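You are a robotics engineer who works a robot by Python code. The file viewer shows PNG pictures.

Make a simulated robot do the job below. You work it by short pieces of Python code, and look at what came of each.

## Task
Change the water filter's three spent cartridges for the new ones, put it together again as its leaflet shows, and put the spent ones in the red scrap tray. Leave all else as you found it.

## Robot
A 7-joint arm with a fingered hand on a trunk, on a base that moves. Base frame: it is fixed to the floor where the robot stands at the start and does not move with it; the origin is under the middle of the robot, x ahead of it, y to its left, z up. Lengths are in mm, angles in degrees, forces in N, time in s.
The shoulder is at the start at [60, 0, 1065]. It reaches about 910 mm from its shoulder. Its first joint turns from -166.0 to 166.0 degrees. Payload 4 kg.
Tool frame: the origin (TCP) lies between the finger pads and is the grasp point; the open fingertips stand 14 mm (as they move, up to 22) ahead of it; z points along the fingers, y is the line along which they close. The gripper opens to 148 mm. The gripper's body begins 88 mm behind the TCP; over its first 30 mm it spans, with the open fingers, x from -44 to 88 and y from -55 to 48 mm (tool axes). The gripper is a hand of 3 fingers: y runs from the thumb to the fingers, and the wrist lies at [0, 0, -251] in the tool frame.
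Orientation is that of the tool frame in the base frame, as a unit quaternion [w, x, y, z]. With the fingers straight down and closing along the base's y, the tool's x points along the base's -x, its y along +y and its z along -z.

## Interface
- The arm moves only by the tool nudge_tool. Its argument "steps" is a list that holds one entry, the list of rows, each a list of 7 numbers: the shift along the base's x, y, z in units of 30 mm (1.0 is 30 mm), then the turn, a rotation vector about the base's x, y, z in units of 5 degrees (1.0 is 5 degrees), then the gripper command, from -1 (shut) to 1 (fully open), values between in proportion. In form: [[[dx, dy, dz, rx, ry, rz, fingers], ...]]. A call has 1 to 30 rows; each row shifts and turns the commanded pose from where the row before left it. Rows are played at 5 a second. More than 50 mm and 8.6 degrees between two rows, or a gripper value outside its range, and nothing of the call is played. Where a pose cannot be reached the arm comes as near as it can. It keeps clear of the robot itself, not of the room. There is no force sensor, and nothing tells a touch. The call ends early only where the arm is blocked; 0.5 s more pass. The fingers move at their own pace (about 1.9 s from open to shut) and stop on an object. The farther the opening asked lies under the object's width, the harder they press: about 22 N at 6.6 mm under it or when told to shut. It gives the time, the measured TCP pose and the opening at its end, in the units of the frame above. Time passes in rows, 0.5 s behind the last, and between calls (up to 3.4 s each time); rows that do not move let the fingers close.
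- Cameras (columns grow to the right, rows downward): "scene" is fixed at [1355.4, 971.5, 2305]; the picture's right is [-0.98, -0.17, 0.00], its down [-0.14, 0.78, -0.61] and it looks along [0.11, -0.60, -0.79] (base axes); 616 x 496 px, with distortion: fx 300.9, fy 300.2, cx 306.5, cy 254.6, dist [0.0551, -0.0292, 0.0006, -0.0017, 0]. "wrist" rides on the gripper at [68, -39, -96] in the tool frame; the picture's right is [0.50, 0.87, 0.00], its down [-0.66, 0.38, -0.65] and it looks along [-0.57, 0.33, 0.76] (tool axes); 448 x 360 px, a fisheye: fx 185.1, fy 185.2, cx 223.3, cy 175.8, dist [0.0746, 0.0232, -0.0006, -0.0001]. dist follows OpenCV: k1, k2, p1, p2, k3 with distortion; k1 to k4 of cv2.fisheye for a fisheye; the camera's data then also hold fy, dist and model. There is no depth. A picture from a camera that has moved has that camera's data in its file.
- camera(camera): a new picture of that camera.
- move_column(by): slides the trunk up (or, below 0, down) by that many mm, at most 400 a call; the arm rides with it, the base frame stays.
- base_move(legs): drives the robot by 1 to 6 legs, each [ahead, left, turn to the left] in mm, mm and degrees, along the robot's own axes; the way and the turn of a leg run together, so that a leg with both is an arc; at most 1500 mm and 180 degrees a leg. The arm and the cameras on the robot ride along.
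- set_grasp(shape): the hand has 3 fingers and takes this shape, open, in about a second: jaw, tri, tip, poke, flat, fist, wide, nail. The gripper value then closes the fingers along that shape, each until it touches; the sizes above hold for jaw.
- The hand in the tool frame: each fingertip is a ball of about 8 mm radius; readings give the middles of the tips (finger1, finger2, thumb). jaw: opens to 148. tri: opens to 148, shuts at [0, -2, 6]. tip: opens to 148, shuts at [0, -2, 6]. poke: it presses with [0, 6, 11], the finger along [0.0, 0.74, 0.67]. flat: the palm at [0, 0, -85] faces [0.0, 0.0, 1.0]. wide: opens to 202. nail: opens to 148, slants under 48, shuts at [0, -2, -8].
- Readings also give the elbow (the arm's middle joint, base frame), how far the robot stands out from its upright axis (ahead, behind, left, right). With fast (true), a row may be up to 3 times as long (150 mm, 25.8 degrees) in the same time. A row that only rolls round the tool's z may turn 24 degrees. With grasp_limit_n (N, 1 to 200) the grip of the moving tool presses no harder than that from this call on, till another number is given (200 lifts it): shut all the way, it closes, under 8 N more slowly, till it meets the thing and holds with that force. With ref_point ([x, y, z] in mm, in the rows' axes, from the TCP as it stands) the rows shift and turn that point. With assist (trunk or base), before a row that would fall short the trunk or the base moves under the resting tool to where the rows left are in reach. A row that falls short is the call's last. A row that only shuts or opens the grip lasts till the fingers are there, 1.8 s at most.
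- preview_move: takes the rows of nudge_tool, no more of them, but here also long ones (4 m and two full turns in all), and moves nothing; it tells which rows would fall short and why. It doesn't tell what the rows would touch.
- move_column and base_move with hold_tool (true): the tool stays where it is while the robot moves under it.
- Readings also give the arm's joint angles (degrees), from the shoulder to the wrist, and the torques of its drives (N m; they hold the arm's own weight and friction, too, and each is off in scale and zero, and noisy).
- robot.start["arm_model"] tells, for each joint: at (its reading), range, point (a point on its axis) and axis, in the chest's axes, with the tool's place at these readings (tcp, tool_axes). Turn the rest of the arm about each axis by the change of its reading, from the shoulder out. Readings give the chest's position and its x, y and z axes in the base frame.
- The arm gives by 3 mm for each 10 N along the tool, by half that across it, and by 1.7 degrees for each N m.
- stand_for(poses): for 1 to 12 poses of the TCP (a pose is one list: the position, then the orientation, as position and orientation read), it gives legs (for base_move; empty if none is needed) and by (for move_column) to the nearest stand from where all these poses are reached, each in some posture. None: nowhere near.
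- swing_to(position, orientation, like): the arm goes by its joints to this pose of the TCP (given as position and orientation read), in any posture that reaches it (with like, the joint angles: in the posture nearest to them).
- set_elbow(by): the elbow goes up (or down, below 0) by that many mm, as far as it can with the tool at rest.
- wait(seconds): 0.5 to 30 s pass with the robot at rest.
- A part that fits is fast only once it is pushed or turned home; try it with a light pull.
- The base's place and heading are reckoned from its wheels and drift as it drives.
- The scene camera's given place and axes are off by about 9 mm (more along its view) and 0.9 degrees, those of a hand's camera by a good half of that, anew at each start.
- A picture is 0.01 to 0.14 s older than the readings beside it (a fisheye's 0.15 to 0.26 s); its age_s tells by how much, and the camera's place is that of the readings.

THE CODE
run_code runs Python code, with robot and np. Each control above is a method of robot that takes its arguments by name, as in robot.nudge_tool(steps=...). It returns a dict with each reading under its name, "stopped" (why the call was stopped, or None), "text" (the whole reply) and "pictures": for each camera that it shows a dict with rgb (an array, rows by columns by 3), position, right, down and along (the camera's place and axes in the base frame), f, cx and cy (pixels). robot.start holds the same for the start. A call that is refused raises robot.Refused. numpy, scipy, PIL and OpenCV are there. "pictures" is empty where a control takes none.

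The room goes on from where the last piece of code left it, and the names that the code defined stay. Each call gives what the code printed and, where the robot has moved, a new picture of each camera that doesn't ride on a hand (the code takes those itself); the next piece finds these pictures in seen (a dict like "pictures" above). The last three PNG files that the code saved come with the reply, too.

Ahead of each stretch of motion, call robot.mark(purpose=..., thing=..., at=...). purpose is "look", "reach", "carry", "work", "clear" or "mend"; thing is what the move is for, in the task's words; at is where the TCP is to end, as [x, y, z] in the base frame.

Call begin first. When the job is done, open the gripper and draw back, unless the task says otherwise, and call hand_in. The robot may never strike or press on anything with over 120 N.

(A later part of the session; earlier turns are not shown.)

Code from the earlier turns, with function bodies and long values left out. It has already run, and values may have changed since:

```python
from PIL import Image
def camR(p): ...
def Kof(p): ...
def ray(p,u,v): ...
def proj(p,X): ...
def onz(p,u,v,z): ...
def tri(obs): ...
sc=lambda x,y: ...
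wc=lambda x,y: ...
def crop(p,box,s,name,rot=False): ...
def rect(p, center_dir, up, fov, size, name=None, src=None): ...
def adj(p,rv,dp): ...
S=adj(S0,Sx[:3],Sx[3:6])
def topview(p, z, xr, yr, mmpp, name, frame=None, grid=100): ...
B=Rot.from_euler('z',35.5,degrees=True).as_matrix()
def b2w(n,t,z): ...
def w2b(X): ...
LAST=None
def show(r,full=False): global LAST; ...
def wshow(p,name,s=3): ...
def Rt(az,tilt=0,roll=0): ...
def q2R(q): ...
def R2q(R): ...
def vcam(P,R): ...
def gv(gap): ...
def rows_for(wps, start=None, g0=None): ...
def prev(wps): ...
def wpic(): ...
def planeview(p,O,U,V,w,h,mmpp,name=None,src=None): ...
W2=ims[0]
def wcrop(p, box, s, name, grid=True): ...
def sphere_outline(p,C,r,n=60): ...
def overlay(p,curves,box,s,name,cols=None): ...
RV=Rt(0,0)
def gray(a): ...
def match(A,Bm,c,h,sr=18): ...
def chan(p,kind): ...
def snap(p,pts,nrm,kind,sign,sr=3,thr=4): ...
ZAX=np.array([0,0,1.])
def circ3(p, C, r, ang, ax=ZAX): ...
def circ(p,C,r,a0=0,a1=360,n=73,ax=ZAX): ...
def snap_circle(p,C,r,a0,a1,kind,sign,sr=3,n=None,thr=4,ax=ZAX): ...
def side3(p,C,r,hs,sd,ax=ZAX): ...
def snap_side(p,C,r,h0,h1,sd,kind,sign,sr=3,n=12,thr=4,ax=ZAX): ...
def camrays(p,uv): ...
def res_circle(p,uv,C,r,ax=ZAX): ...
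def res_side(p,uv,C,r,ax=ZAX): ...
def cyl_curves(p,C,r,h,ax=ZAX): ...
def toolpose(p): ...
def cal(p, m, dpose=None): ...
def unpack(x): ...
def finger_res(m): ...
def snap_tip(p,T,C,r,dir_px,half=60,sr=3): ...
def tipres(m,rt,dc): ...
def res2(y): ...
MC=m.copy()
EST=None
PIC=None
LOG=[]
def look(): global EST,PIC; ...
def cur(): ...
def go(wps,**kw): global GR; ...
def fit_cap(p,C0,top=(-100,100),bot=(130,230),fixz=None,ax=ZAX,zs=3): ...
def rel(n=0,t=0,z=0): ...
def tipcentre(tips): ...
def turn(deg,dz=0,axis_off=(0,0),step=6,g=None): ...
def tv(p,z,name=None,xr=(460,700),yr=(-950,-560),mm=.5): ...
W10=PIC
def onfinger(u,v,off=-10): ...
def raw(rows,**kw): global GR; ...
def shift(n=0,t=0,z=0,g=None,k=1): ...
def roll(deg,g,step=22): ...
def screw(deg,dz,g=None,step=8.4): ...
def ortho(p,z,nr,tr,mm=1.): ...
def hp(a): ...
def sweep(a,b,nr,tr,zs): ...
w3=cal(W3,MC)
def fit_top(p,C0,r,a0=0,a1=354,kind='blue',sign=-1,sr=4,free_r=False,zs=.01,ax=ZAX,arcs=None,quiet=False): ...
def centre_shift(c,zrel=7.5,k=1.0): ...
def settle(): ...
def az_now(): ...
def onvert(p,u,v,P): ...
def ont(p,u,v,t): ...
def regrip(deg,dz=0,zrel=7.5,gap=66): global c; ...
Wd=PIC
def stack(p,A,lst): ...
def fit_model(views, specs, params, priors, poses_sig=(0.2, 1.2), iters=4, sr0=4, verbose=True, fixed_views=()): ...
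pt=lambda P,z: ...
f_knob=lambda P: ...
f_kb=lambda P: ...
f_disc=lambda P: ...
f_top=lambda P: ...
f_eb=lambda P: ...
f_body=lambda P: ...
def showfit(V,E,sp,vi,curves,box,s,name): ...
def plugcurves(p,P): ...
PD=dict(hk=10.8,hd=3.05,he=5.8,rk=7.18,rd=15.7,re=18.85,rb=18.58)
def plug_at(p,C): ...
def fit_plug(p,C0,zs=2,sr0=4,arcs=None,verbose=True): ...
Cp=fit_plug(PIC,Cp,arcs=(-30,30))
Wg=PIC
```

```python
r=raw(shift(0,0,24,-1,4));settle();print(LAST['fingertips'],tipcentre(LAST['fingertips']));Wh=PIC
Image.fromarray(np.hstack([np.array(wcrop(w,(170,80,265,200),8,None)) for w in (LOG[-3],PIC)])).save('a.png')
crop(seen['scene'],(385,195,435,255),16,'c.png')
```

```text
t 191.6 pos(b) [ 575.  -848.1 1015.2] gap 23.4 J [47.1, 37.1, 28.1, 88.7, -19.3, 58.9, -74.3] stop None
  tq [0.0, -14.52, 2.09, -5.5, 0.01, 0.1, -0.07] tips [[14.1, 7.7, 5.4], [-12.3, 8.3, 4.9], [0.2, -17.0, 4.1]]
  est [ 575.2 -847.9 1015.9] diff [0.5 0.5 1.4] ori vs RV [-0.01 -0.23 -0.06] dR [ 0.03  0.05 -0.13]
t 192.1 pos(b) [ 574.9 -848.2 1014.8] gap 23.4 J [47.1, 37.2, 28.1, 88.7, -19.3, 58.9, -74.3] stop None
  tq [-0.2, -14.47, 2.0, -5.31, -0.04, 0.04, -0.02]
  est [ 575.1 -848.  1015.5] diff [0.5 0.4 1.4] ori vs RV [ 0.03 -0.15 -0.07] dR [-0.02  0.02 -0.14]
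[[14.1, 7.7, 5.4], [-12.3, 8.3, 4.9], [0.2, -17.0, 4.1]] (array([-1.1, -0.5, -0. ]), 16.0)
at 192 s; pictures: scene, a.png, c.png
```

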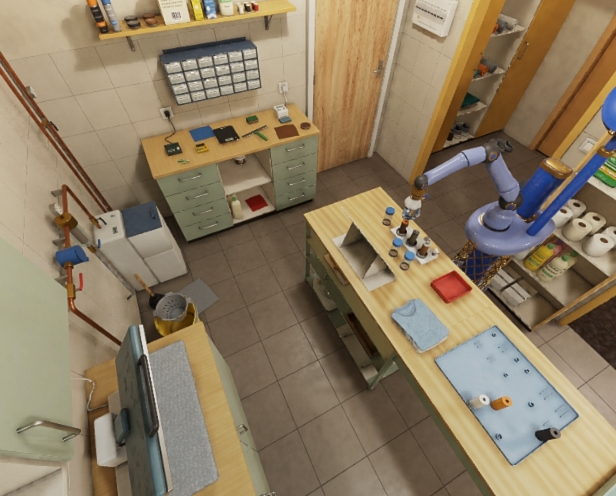

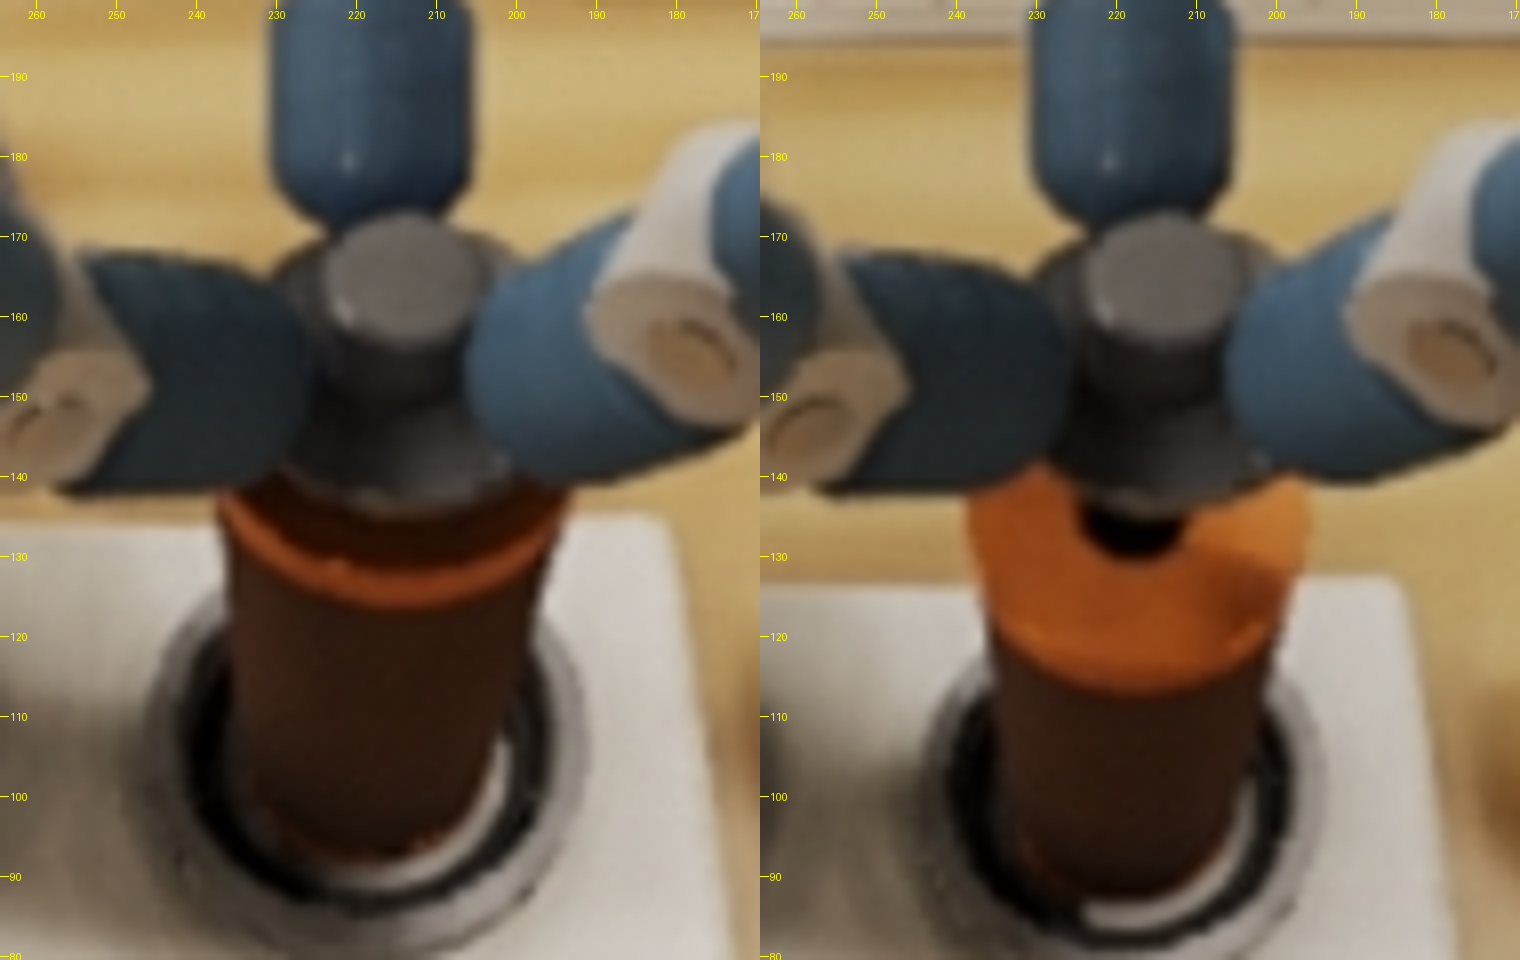

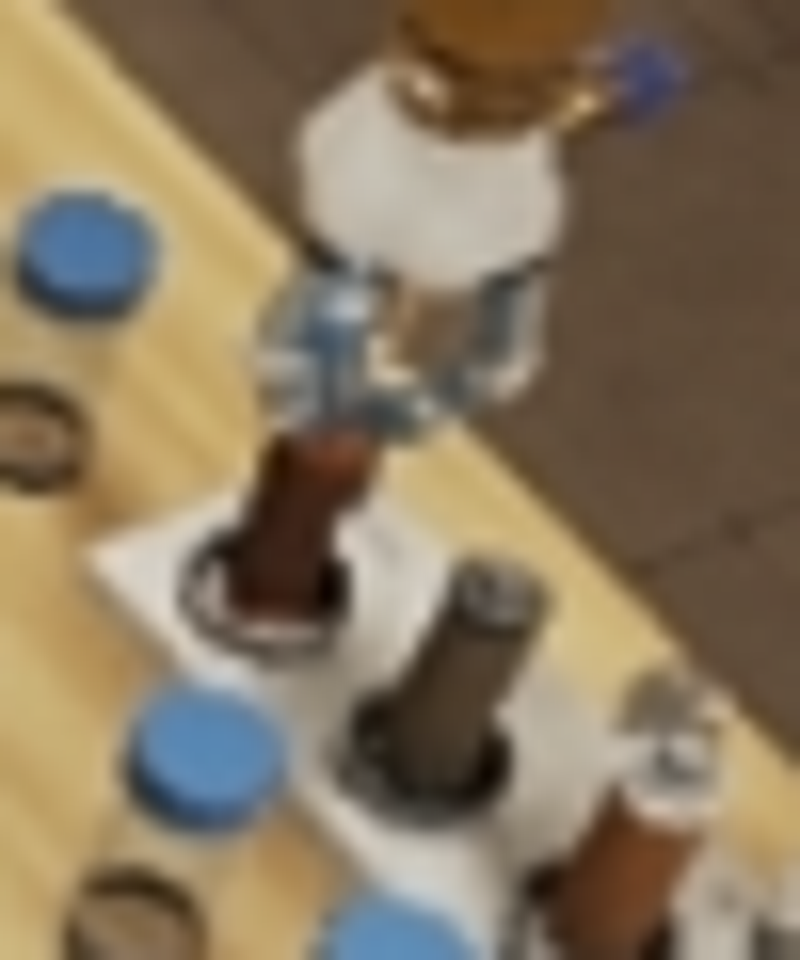

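```python
cands=[p for p in LOG if abs(w2b(p['tcp'])[0]-700)<5 and abs(w2b(p['tcp'])[1]+640)<5 and p['tcp'][2]<970]
ims=[]
for p in cands[1:8:2]:
    X=tri([(cands[1],448-802/3-.5,360-220/3-.5),(cal(W2,MC),290.5,114)])[0]
    ims.append(rect(p,X-p['position'],[0,0,1],12,(400,400))['rgb'])
Image.fromarray(np.hstack(ims)).save('a.png')
def axis_of(P): 
    a=B@np.array([np.tan(np.radians(P['an'])),np.tan(np.radians(P['at'])),1]);return a/np.linalg.norm(a)
def fit_heldplug(p,C0,an=0,at=0,name=None):
    b=w2b(C0);g=lambda dz,r_:(lambda P:(b2w(P['n'],P['t'],P['z'])+axis_of(P)*dz,r_,axis_of(P)))
    sp=[(0,'c',g(-PD['hd'],PD['rd']),(140,220),'rgb',0),(0,'c',g(0,PD['rd']),(28,50),'gray',1),(0,'c',g(0,PD['rd']),(-50,-32),'gray',1),(0,'c',g(PD['hk'],PD['rk']),(-70,70),'rgb',0),(0,'c',g(PD['hk']+.3,PD['rk']-.5),(120,240),'gray',-1)]
    P,V,E=fit_model([p],sp,dict(n=b[0],t=b[1],z=b[2],an=an,at=at),{'z':(b[2],1.5),'an':(0,6),'at':(0,6)},fixed_views=(0,),sr0=2.5,verbose=False)
    C=b2w(P['n'],P['t'],P['z']);ax=axis_of(P);print('held plug rel',w2b(C-p['tcp']).round(1),'tilt',round(P['an'],1),round(P['at'],1),[len(e) for e in E])
    if name: showfit(V,E,sp,0,cyl_curves(p,C+ax*PD['hk'],PD['rk'],PD['hk'],ax)+cyl_curves(p,C,PD['rd'],PD['hd'],ax),(175,105,260,190),11,name)
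    return C,ax
Cp,axp=fit_heldplug(Wh,Wh['tcp']+b2w(0,-1.2,-16.3),name='b.png')
```

```text
held plug rel [  0.1  -2.6 -16.3] tilt -0.7 3.2 [13, 4, 4, 23, 20]
at 192 s; pictures: a.png, b.png
```

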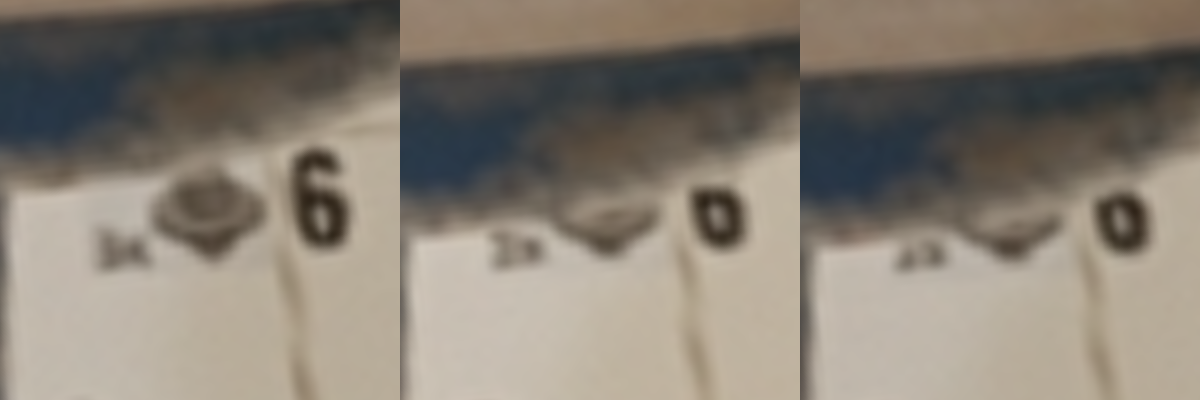

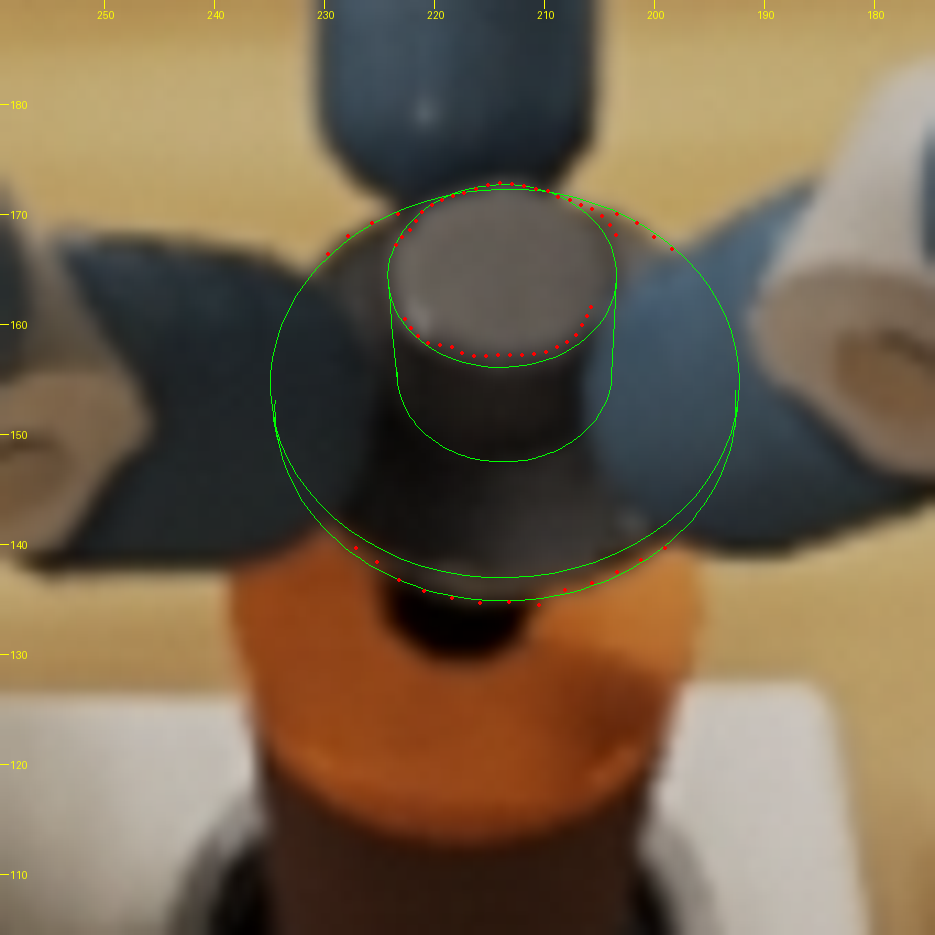

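```python
def fit_cart_top(p,C0,zs=1.5,sr0=3,name=None,bore=True,top_arcs=((75,120),(-120,-75)),side=(-50,-14),ch='rgb'):
    b=w2b(C0);g=lambda dz,r_:(lambda P:(b2w(P['n'],P['t'],P['z']+dz),r_ if r_ else P['rbore']))
    sp=[(0,'c',g(-PD['he'],PD['re']),(135,225),ch,0)]+[(0,'c',g(0,PD['re']),a,'rgb',0) for a in top_arcs]
    if bore: sp+=[(0,'c',g(0,None),bore if isinstance(bore,tuple) else (115,245),'gray',1)]
    P,V,E=fit_model([p],sp,dict(n=b[0],t=b[1],z=b[2],rbore=6.6),{'z':(b[2],zs),'rbore':(6.6,.3)},fixed_views=(0,),sr0=sr0,verbose=False)
    C=b2w(P['n'],P['t'],P['z']);print('cart top',w2b(C).round(1),'rel',w2b(C-p['tcp']).round(1),'bore r',round(P['rbore'],2),[len(e) for e in E])
    if name:
        u,v=proj(p,C)[0].round().astype(int);showfit(V,E,sp,0,cyl_curves(p,C,PD['re'],PD['he'])+[circ(p,C,P['rbore'])],(u-42,v-42,u+42,v+42),11,name)
    return C
Ct=fit_cart_top(Wh,b2w(575.5,-848,967.3),name='a.png')
```

```text
cart top [ 576.1 -848.8  967.3] rel [  1.   -0.8 -48.2] bore r 6.34 [15, 6, 7, 21]
at 192 s; pictures: a.png
```

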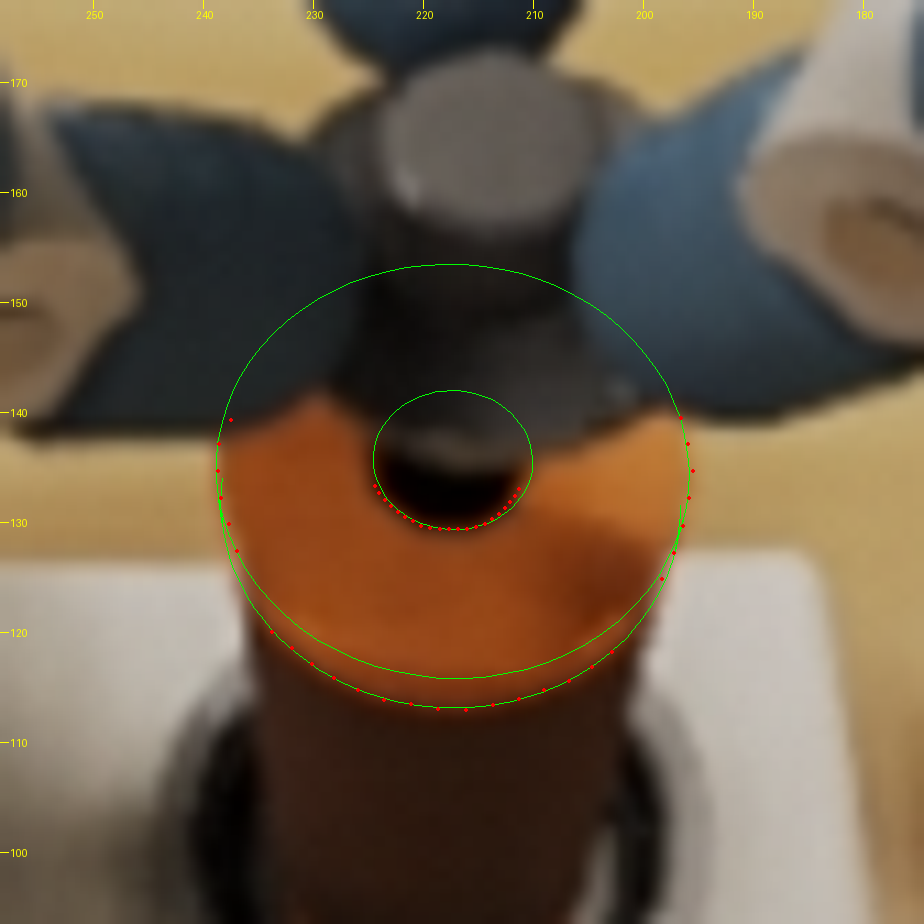

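```python
robot.mark(purpose='carry',thing='right top plug',at=list(rel(.8,2.4,-29)))
r=raw(shift(.8,2.4,-6,None,1)+shift(0,0,-6,None,2));settle()
Ct=fit_cart_top(PIC,Ct,bore=False,top_arcs=((105,130),(-130,-105)),name='a.png');Cp,axp=fit_heldplug(PIC,EST[0]+b2w(.1,-2.6,-16.3))
d=w2b(Ct-(Cp-axp*12));print(d)
```

```text
t 193.1 pos(b) [ 576.9 -844.7 1002.8] gap 23.4 J [46.5, 38.1, 27.7, 89.2, -19.8, 57.4, -73.7] stop None
  tq [-0.31, -14.4, 1.99, -5.03, -0.06, -0.05, -0.02] tips [[14.1, 7.7, 5.4], [-12.3, 8.3, 4.9], [0.2, -17.0, 4.1]]
  est [ 577.2 -845.7 1003.2] diff [ 0.5 -2.   0.8] ori vs RV [ 0.05 -0.14 -0.02] dR [ 0.03  0.04 -0.04]
t 193.6 pos(b) [ 576.9 -844.7 1002.4] gap 23.4 J [46.5, 38.2, 27.7, 89.3, -19.8, 57.4, -73.7] stop None
  tq [-0.1, -14.99, 2.11, -5.33, -0.03, 0.03, -0.03]
  est [ 577.2 -845.7 1002.8] diff [ 0.5 -2.   0.8] ori vs RV [ 0.05 -0.14 -0.02] dR [ 0.04  0.04 -0.04]
cart top [ 576.3 -848.6  967.4] rel [ -0.9  -2.9 -35.4] bore r 6.6 [15, 4, 4]
held plug rel [  0.1  -2.7 -16.4] tilt -0.8 3.5 [13, 4, 4, 23, 20]
[-1.20755724  0.57663985 -6.94221835]
at 194 s; pictures: scene, a.png
```

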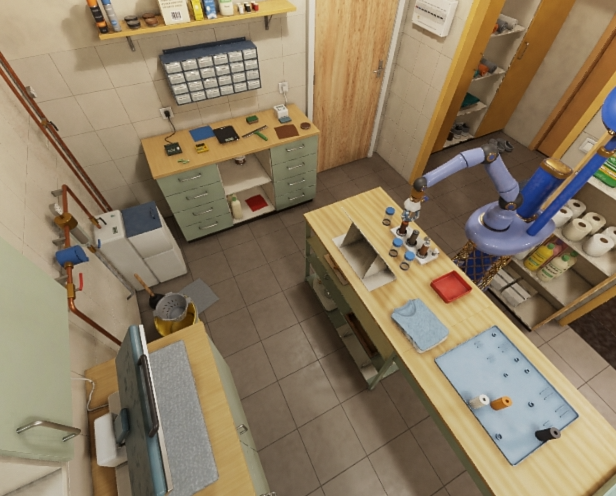

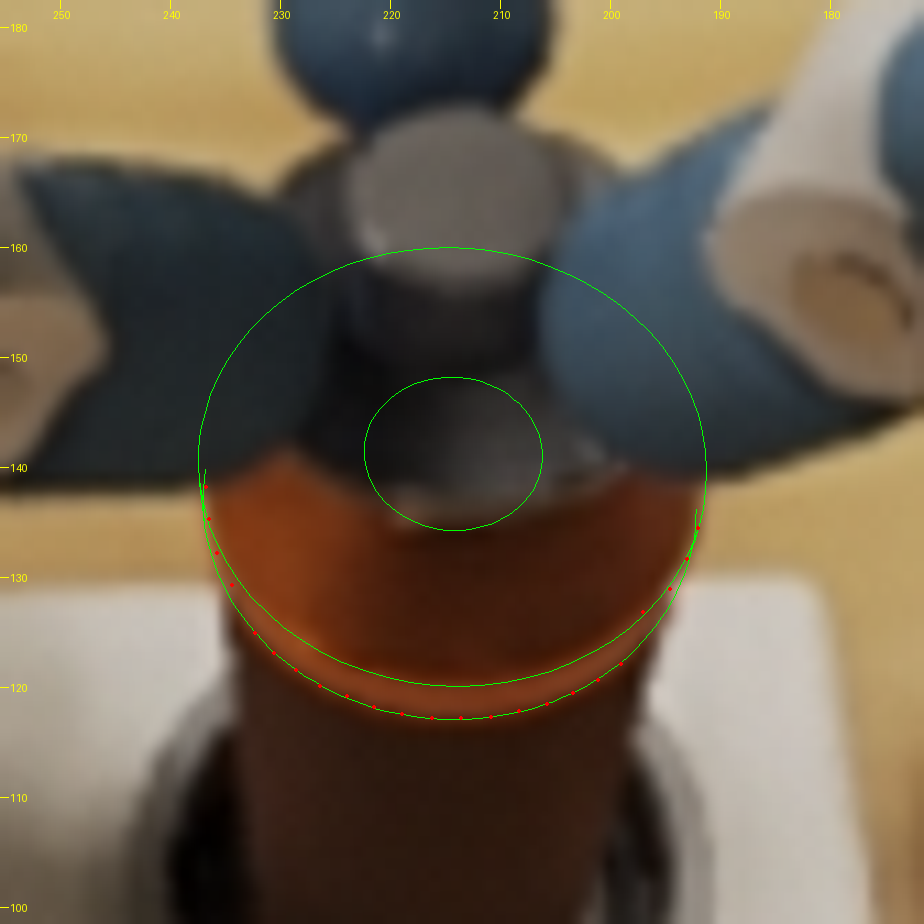

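```python
r=raw(shift(-.9,.3,-3,None,1)+shift(0,0,-8,None,4));settle()
if LAST['joint torques'][3]<-4.3:
    r=raw(shift(0,0,-5.5,None,3));settle()
Cp,axp=fit_heldplug(PIC,EST[0]+b2w(.1,-2.6,-16.3),name='a.png')
```

```text
t 194.8 pos(b) [ 574.8 -847.2  991.8] gap 23.4 J [46.4, 39.0, 27.2, 90.0, -20.2, 55.8, -73.4] stop None
  tq [-0.28, -15.06, 2.05, -4.92, -0.07, -0.01, -0.02] tips [[14.1, 7.7, 5.4], [-12.3, 8.3, 4.9], [0.2, -17.0, 4.1]]
  est [ 575.7 -846.3  992.4] diff [1.9 1.7 1.1] ori vs RV [ 0.07 -0.12  0.01] dR [0.07 0.08 0.03]
t 195.3 pos(b) [ 574.7 -847.2  991.9] gap 23.4 J [46.4, 39.0, 27.2, 90.1, -20.2, 55.8, -73.4] stop None
  tq [-0.17, -15.24, 2.04, -5.16, -0.05, 0.08, -0.03]
  est [ 575.6 -846.3  992.5] diff [1.9 1.8 1.1] ori vs RV [ 0.06 -0.12  0.02] dR [0.06 0.08 0.03]
t 196.1 pos(b) [ 576.3 -846.3  986.1] gap 23.4 J [46.2, 39.5, 27.0, 90.1, -20.5, 55.3, -73.2] stop None
  tq [-0.25, -15.24, 1.95, -5.1, -0.04, -0.05, -0.02] tips [[14.1, 7.7, 5.4], [-12.3, 8.3, 4.9], [0.2, -17.0, 4.1]]
  est [ 576.5 -846.3  985.8] diff [ 0.4 -0.  -0.6] ori vs RV [ 0.07 -0.09 -0.04] dR [ 0.08  0.14 -0.08]
t 196.6 pos(b) [ 576.2 -846.3  986.3] gap 23.4 J [46.2, 39.5, 27.0, 90.2, -20.5, 55.2, -73.2] stop None
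  tq [-0.11, -15.25, 2.02, -5.04, -0.03, 0.04, -0.04]
  est [ 576.4 -846.3  986. ] diff [ 0.4 -0.  -0.5] ori vs RV [ 0.06 -0.1  -0.04] dR [ 0.05  0.12 -0.08]
held plug rel [  2.7  -2.5 -19.1] tilt -4.3 2.4 [13, 3, 4, 23, 20]
at 197 s; pictures: scene, a.png
```

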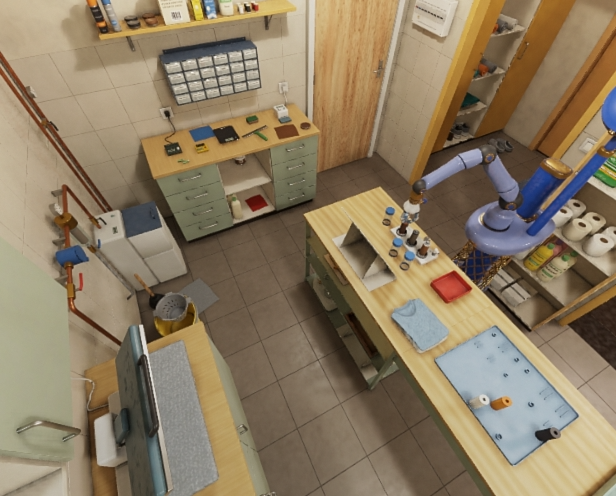

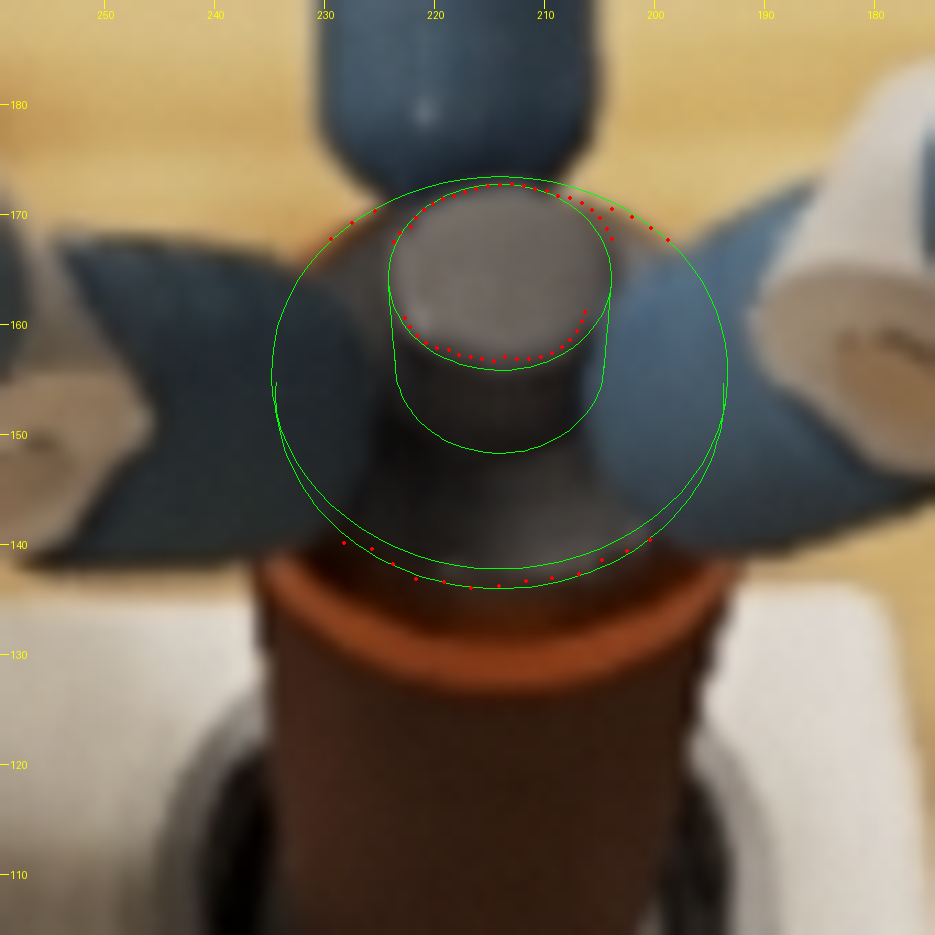

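```python
robot.mark(purpose='reach',thing='spent right cartridge',at=list(b2w(576,-848.5,955)))
r=raw(shift(0,0,0,gv(56))+shift(0,-1.8,-31,gv(56),4));settle();Wi=PIC
Cp=fit_plug(PIC,EST[0]+b2w(0,0,15.3),arcs=(-100,100))
overlay(PIC,plug_at(PIC,Cp),(140,80,300,230),7,'b.png');
```

```text
t 198.7 pos(b) [ 574.3 -847.8  955.4] gap 56.6 J [45.5, 42.2, 25.7, 91.4, -21.8, 51.3, -72.4] stop None
  tq [0.08, -15.12, 1.91, -4.75, -0.07, -0.05, -0.04] tips [[30.9, 17.7, 5.8], [-30.8, 18.2, 6.0], [-0.6, -36.1, 6.3]]
  est [ 575.6 -847.8  955.6] diff [2.4 0.1 0.3] ori vs RV [ 0.04 -0.09 -0.06] dR [ 0.01  0.13 -0.12]
t 199.2 pos(b) [ 574.3 -847.8  955.4] gap 56.6 J [45.5, 42.2, 25.7, 91.4, -21.8, 51.3, -72.4] stop None
  tq [-0.16, -15.52, 2.07, -4.97, -0.03, 0.03, -0.03]
  est [ 575.6 -847.8  955.6] diff [2.4 0.  0.4] ori vs RV [ 0.04 -0.11 -0.06] dR [ 0.01  0.1  -0.13]
plug [ 576.3 -849.8  970.6] rel [ 0.7 -2.  15. ] [15, 12, 12, 23]
at 199 s; pictures: scene, b.png
```

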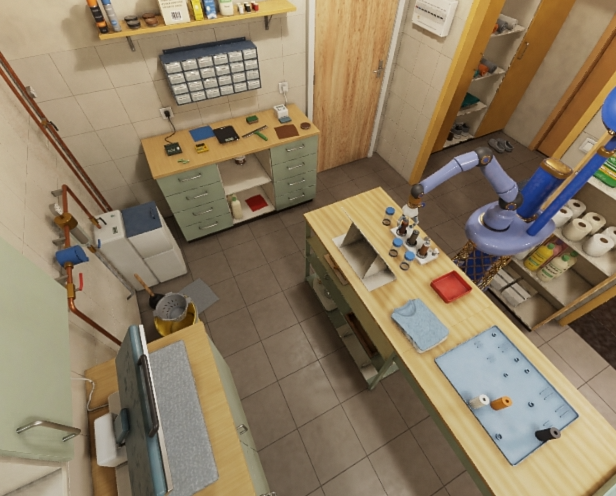

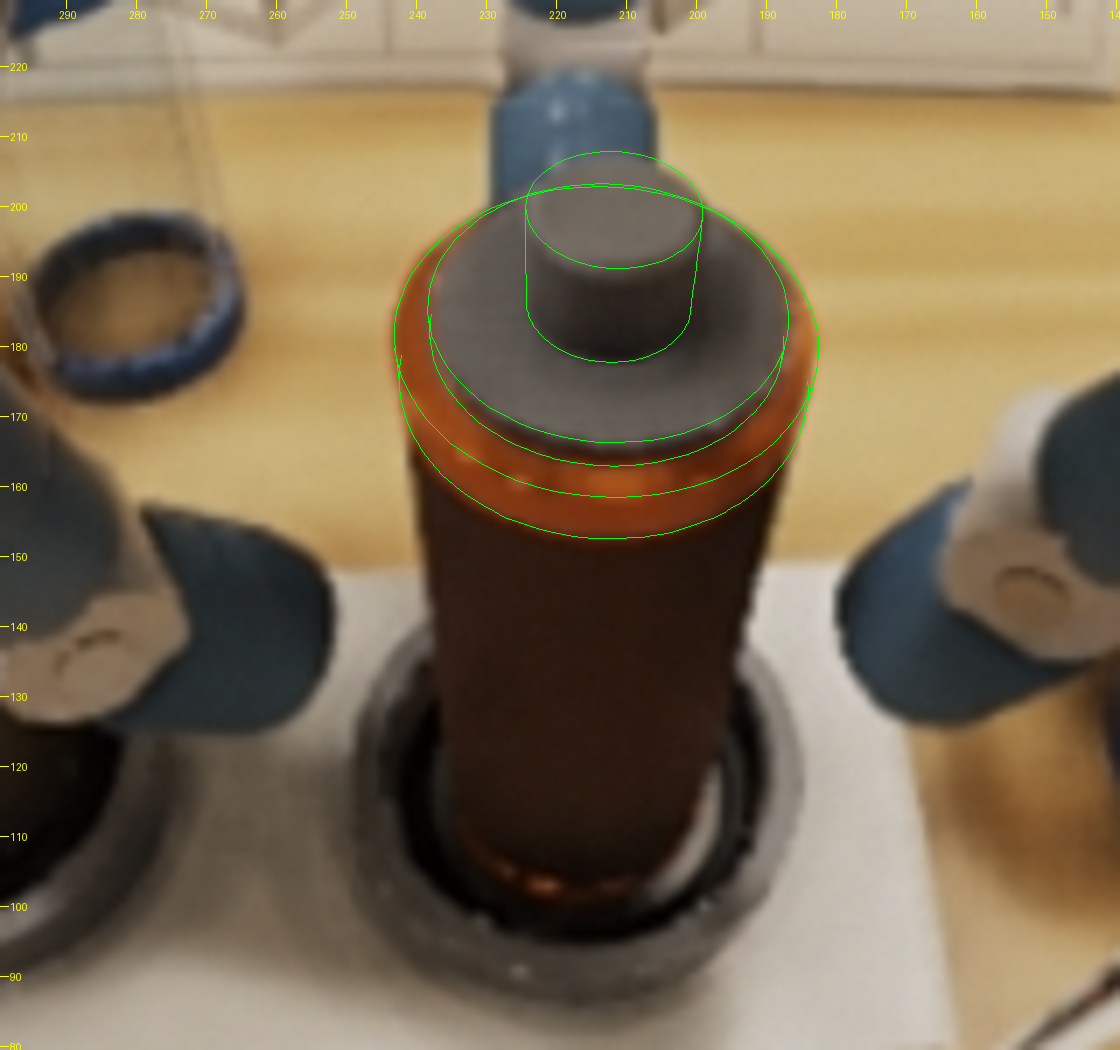

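```python
r=raw(shift(.3,-1.6,0,-1)+shift(0,0,0,-1,4));settle();Wj=PIC;print(LAST['fingertips'],tipcentre(LAST['fingertips']))
Cp=fit_plug(PIC,Cp,arcs=(-100,100));G3=EST[0].copy()
robot.mark(purpose='carry',thing='spent right cartridge',at=list(b2w(620,-385,930)))
r=raw(shift(0,0,8,None,3))
if r['joint torques'][3]>-7.5:
    r=raw(shift(0,0,22,None,3)+shift(0,0,100,None,5));settle();Wk=PIC
    Cp=fit_plug(PIC,EST[0]+b2w(0,0,15),arcs=(-100,100))
overlay(PIC,plug_at(PIC,Cp),(150,50,290,220),6,'b.png');
```

```text
t 200.6 pos(b) [ 575.7 -848.7  954.2] gap 34.1 J [45.5, 42.4, 25.7, 91.1, -21.8, 51.4, -72.5] stop None
  tq [-0.26, -15.02, 2.11, -4.95, -0.04, -0.06, -0.04] tips [[21.8, 13.6, 5.6], [-20.5, 11.6, 5.8], [0.0, -27.0, 5.8]]
  est [ 576.  -848.5  954.7] diff [0.6 0.4 1. ] ori vs RV [ 0.06 -0.17 -0.  ] dR [ 0.06 -0.03 -0.  ]
t 201.1 pos(b) [ 575.6 -848.8  953.7] gap 33.0 J [45.5, 42.4, 25.6, 91.1, -21.8, 51.4, -72.5] stop None
  tq [-0.55, -15.9, 2.34, -5.57, -0.01, -0.1, -0.03]
  est [ 575.9 -848.6  954.2] diff [0.6 0.4 1. ] ori vs RV [ 0.09 -0.09 -0.  ] dR [-0.   -0.06 -0.  ]
[[20.4, 11.9, 5.6], [-19.0, 11.9, 5.2], [0.1, -24.4, 5.9]] (array([-1.1, -0.4, -0. ]), 23.5)
plug [ 577.  -849.9  970.1] rel [ 1.1 -1.3 15.9] [15, 6, 12, 24]
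t 202.0 pos(b) [ 575.4 -849.2  962. ] gap 32.9 J [45.8, 41.7, 25.9, 90.9, -21.4, 52.3, -72.9] stop None
  tq [-0.18, -15.93, 2.34, -5.7, -0.03, -0.03, -0.04] tips [[20.4, 11.9, 5.6], [-18.7, 11.6, 5.2], [0.1, -24.4, 5.9]]
  est [ 575.9 -849.6  962.6] diff [ 0.9 -0.7  1.2] ori vs RV [ 0.05 -0.16 -0.03] dR [ 0.04 -0.   -0.05]
t 204.0 pos(b) [ 576.  -851.2 1084.4] gap 32.8 J [47.3, 32.7, 28.9, 82.6, -16.2, 68.6, -76.9] stop None
  tq [-0.41, -14.32, 1.8, -6.32, -0.04, 0.11, -0.05] tips [[20.3, 13.3, 5.1], [-19.6, 12.0, 5.4], [0.1, -24.4, 5.9]]
  est [ 576.6 -851.2 1085. ] diff [1.2 0.1 1.3] ori vs RV [ 0.01 -0.18 -0.06] dR [-0.06 -0.05  0.1 ]
t 204.5 pos(b) [ 576.1 -851.2 1084. ] gap 32.8 J [47.3, 32.8, 28.8, 82.6, -16.2, 68.6, -76.9] stop None
  tq [-0.19, -14.37, 1.9, -6.07, -0.03, 0.04, -0.03]
  est [ 576.7 -851.1 1084.6] diff [1.2 0.1 1.2] ori vs RV [ 0.02 -0.16  0.  ] dR [-0.04 -0.01 -0.  ]
plug [ 578.2 -852.  1099.9] rel [ 1.5 -0.9 15.3] [15, 5, 9, 20]
at 205 s; pictures: scene, b.png
```

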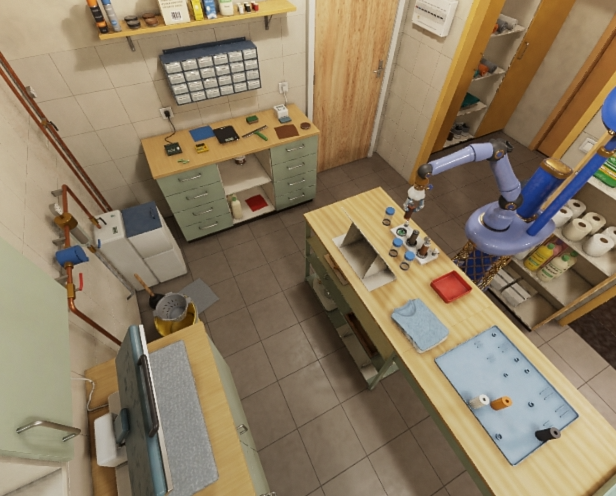

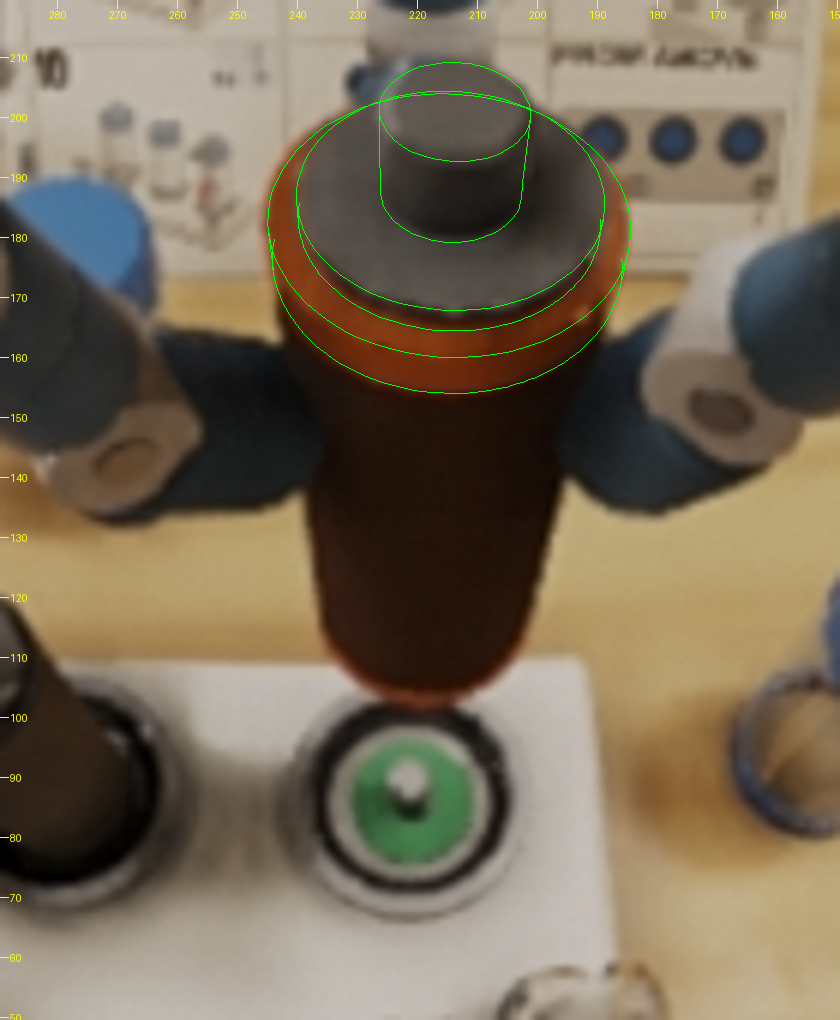

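```python
par=dict(n=576,t=-848.5,zr=878,zp=864,ro=32,ri=27,zs=867,rs=18.3,zo=866,roi=23)
fr=lambda P:(pt(P,P['zr']),P['ro']);fb=lambda P:(pt(P,P['zp']),P['ro']);fs=lambda P:(pt(P,P['zs']),P['rs']);fi=lambda P:(pt(P,P['zr']),P['ri']);fo=lambda P:(pt(P,P['zo']),P['roi'])
def sockcurves(p,P): return [circ(p,*f(P)) for f in(fr,fb,fs,fi,fo)]
ims=[]
for w,box in((Wk,(190,55,255,120)),(Wi,(180,80,255,155)),(Wd,(300,75,375,150))):
    ims.append(np.array(overlay(w,sockcurves(w,par),box,8,None,['lime','red','yellow','cyan','magenta']).resize((600,600))))
Image.fromarray(np.hstack(ims)).save('a.png')
Image.fromarray(np.hstack([np.array(wcrop(w,box,8,None).resize((600,600))) for w,box in((Wk,(190,55,255,120)),(Wi,(180,80,255,155)),(Wd,(300,75,375,150)))])).save('b.png')
Image.fromarray(np.hstack([np.array(topview(w,875,(420,720),(-560,-280),.6,None,B,50)) for w in (w3,W10,S)])).save('c.png')
```

```text
at 205 s; pictures: a.png, b.png, c.png
```

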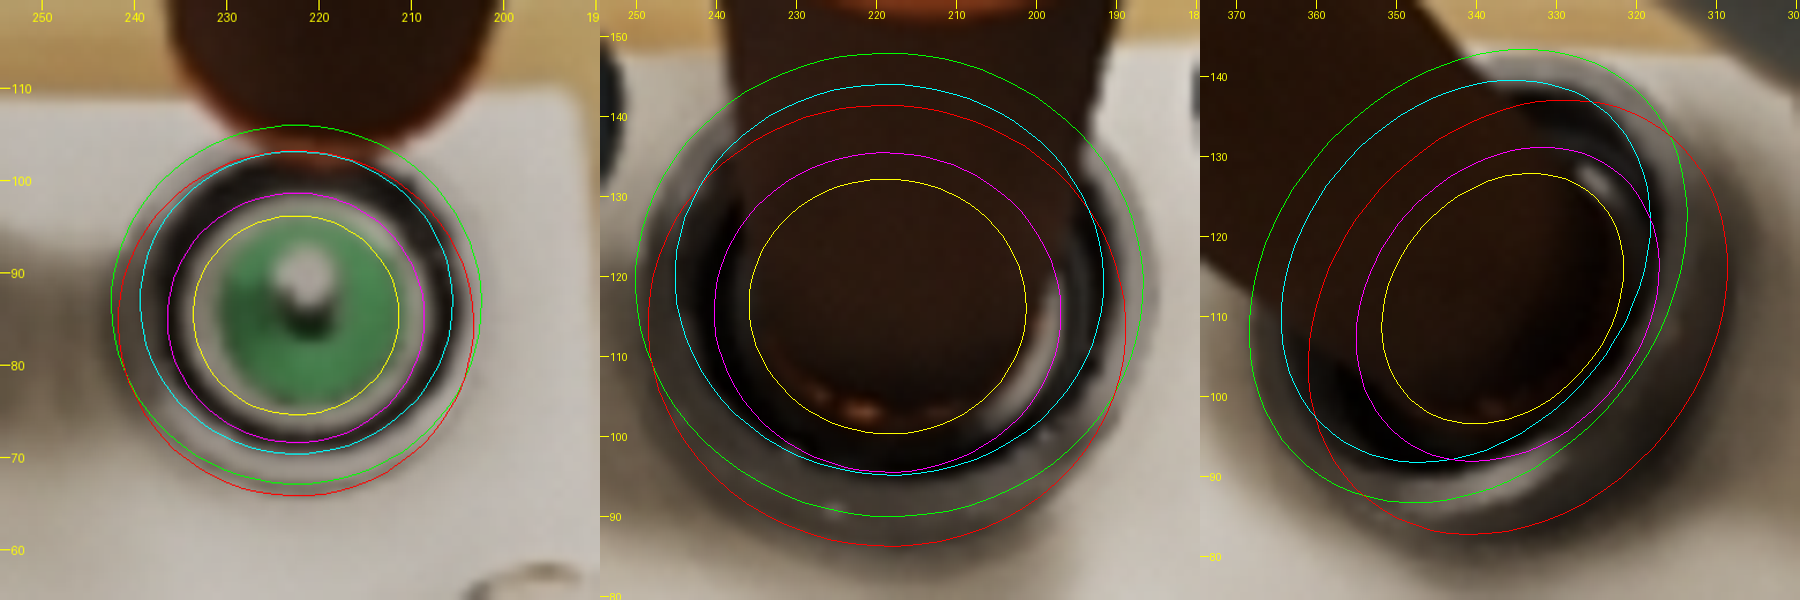

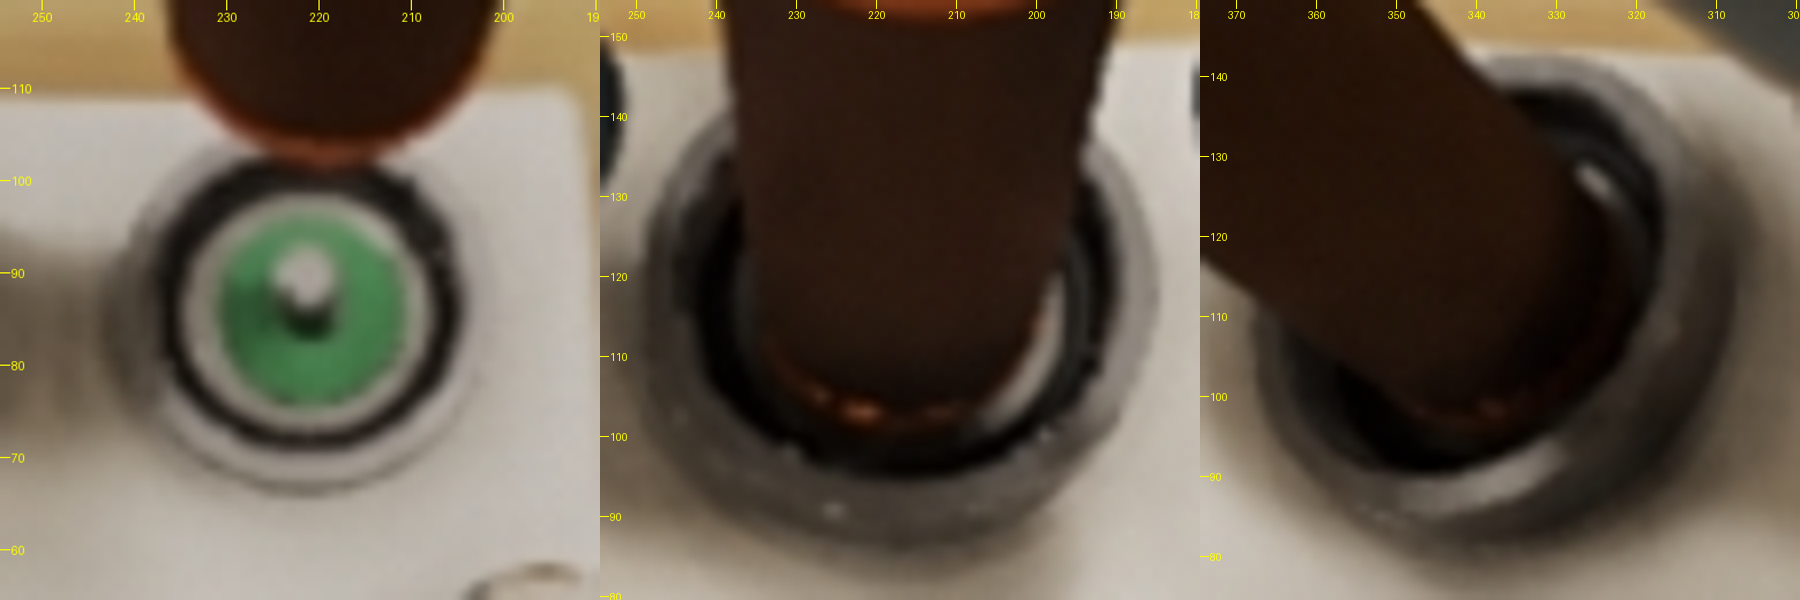

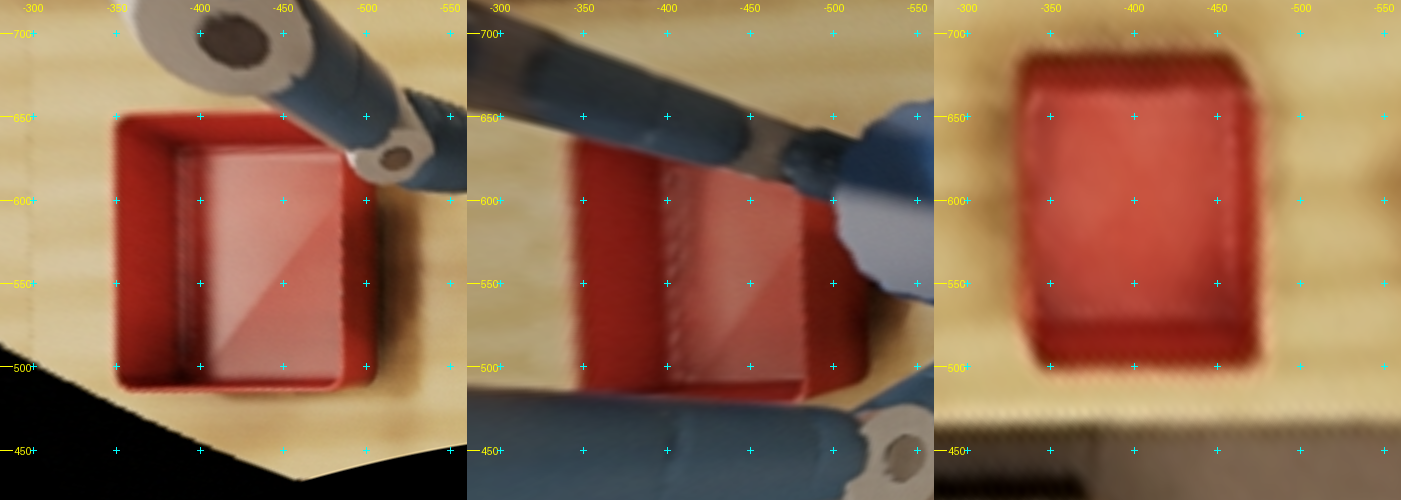

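```python
Q=[(617,-450),(569,-383),(521,-450)]
robot.mark(purpose='carry',thing='spent right cartridge',at=list(b2w(*Q[0],929)))
r=go([(b2w(600,-600,1088),RV,None,35),(b2w(613,-485,1050),None,None,30),(b2w(*Q[0],995),None,None,22),(b2w(*Q[0],942),None,None,14)]);settle()
Cp=fit_plug(PIC,EST[0]+b2w(1,-1,15),arcs=(-100,100))
overlay(PIC,plug_at(PIC,Cp)+[circ(PIC,Cp-ZAX*103,18.85),circ(PIC,np.r_[Cp[:2],841.5],18.85)],(110,20,360,230),5,'b.png');
```

```text
t 208.9 pos(b) [ 615.2 -449.7  943.6] gap 33.4 J [2.1, 45.2, 29.9, 89.9, -26.4, 52.3, -23.5] stop None
  tq [-0.28, -16.59, 2.66, -4.81, -0.01, -0.05, 0.0] tips [[19.1, 13.0, 5.1], [-19.4, 13.2, 5.6], [0.2, -23.1, 4.5]]
  est [ 616.6 -450.2  943.6] diff [ 2.8 -0.9 -0.1] ori vs RV [ 0.03  0.3  -0.05] dR [ 0.01  0.1  -0.1 ]
t 209.4 pos(b) [ 615.1 -449.7  944. ] gap 33.4 J [2.1, 45.1, 30.0, 90.0, -26.4, 52.3, -23.5] stop None
  tq [-0.22, -16.36, 2.7, -5.01, 0.0, 0.06, -0.03]
  est [ 616.5 -450.1  943.9] diff [ 2.8 -0.9 -0.1] ori vs RV [ 0.04  0.28 -0.04] dR [ 0.02  0.05 -0.08]
plug [ 618.6 -450.3  960.3] rel [ 2.1 -0.2 16.4] [15, 12, 12, 25]
at 209 s; pictures: scene, b.png
```

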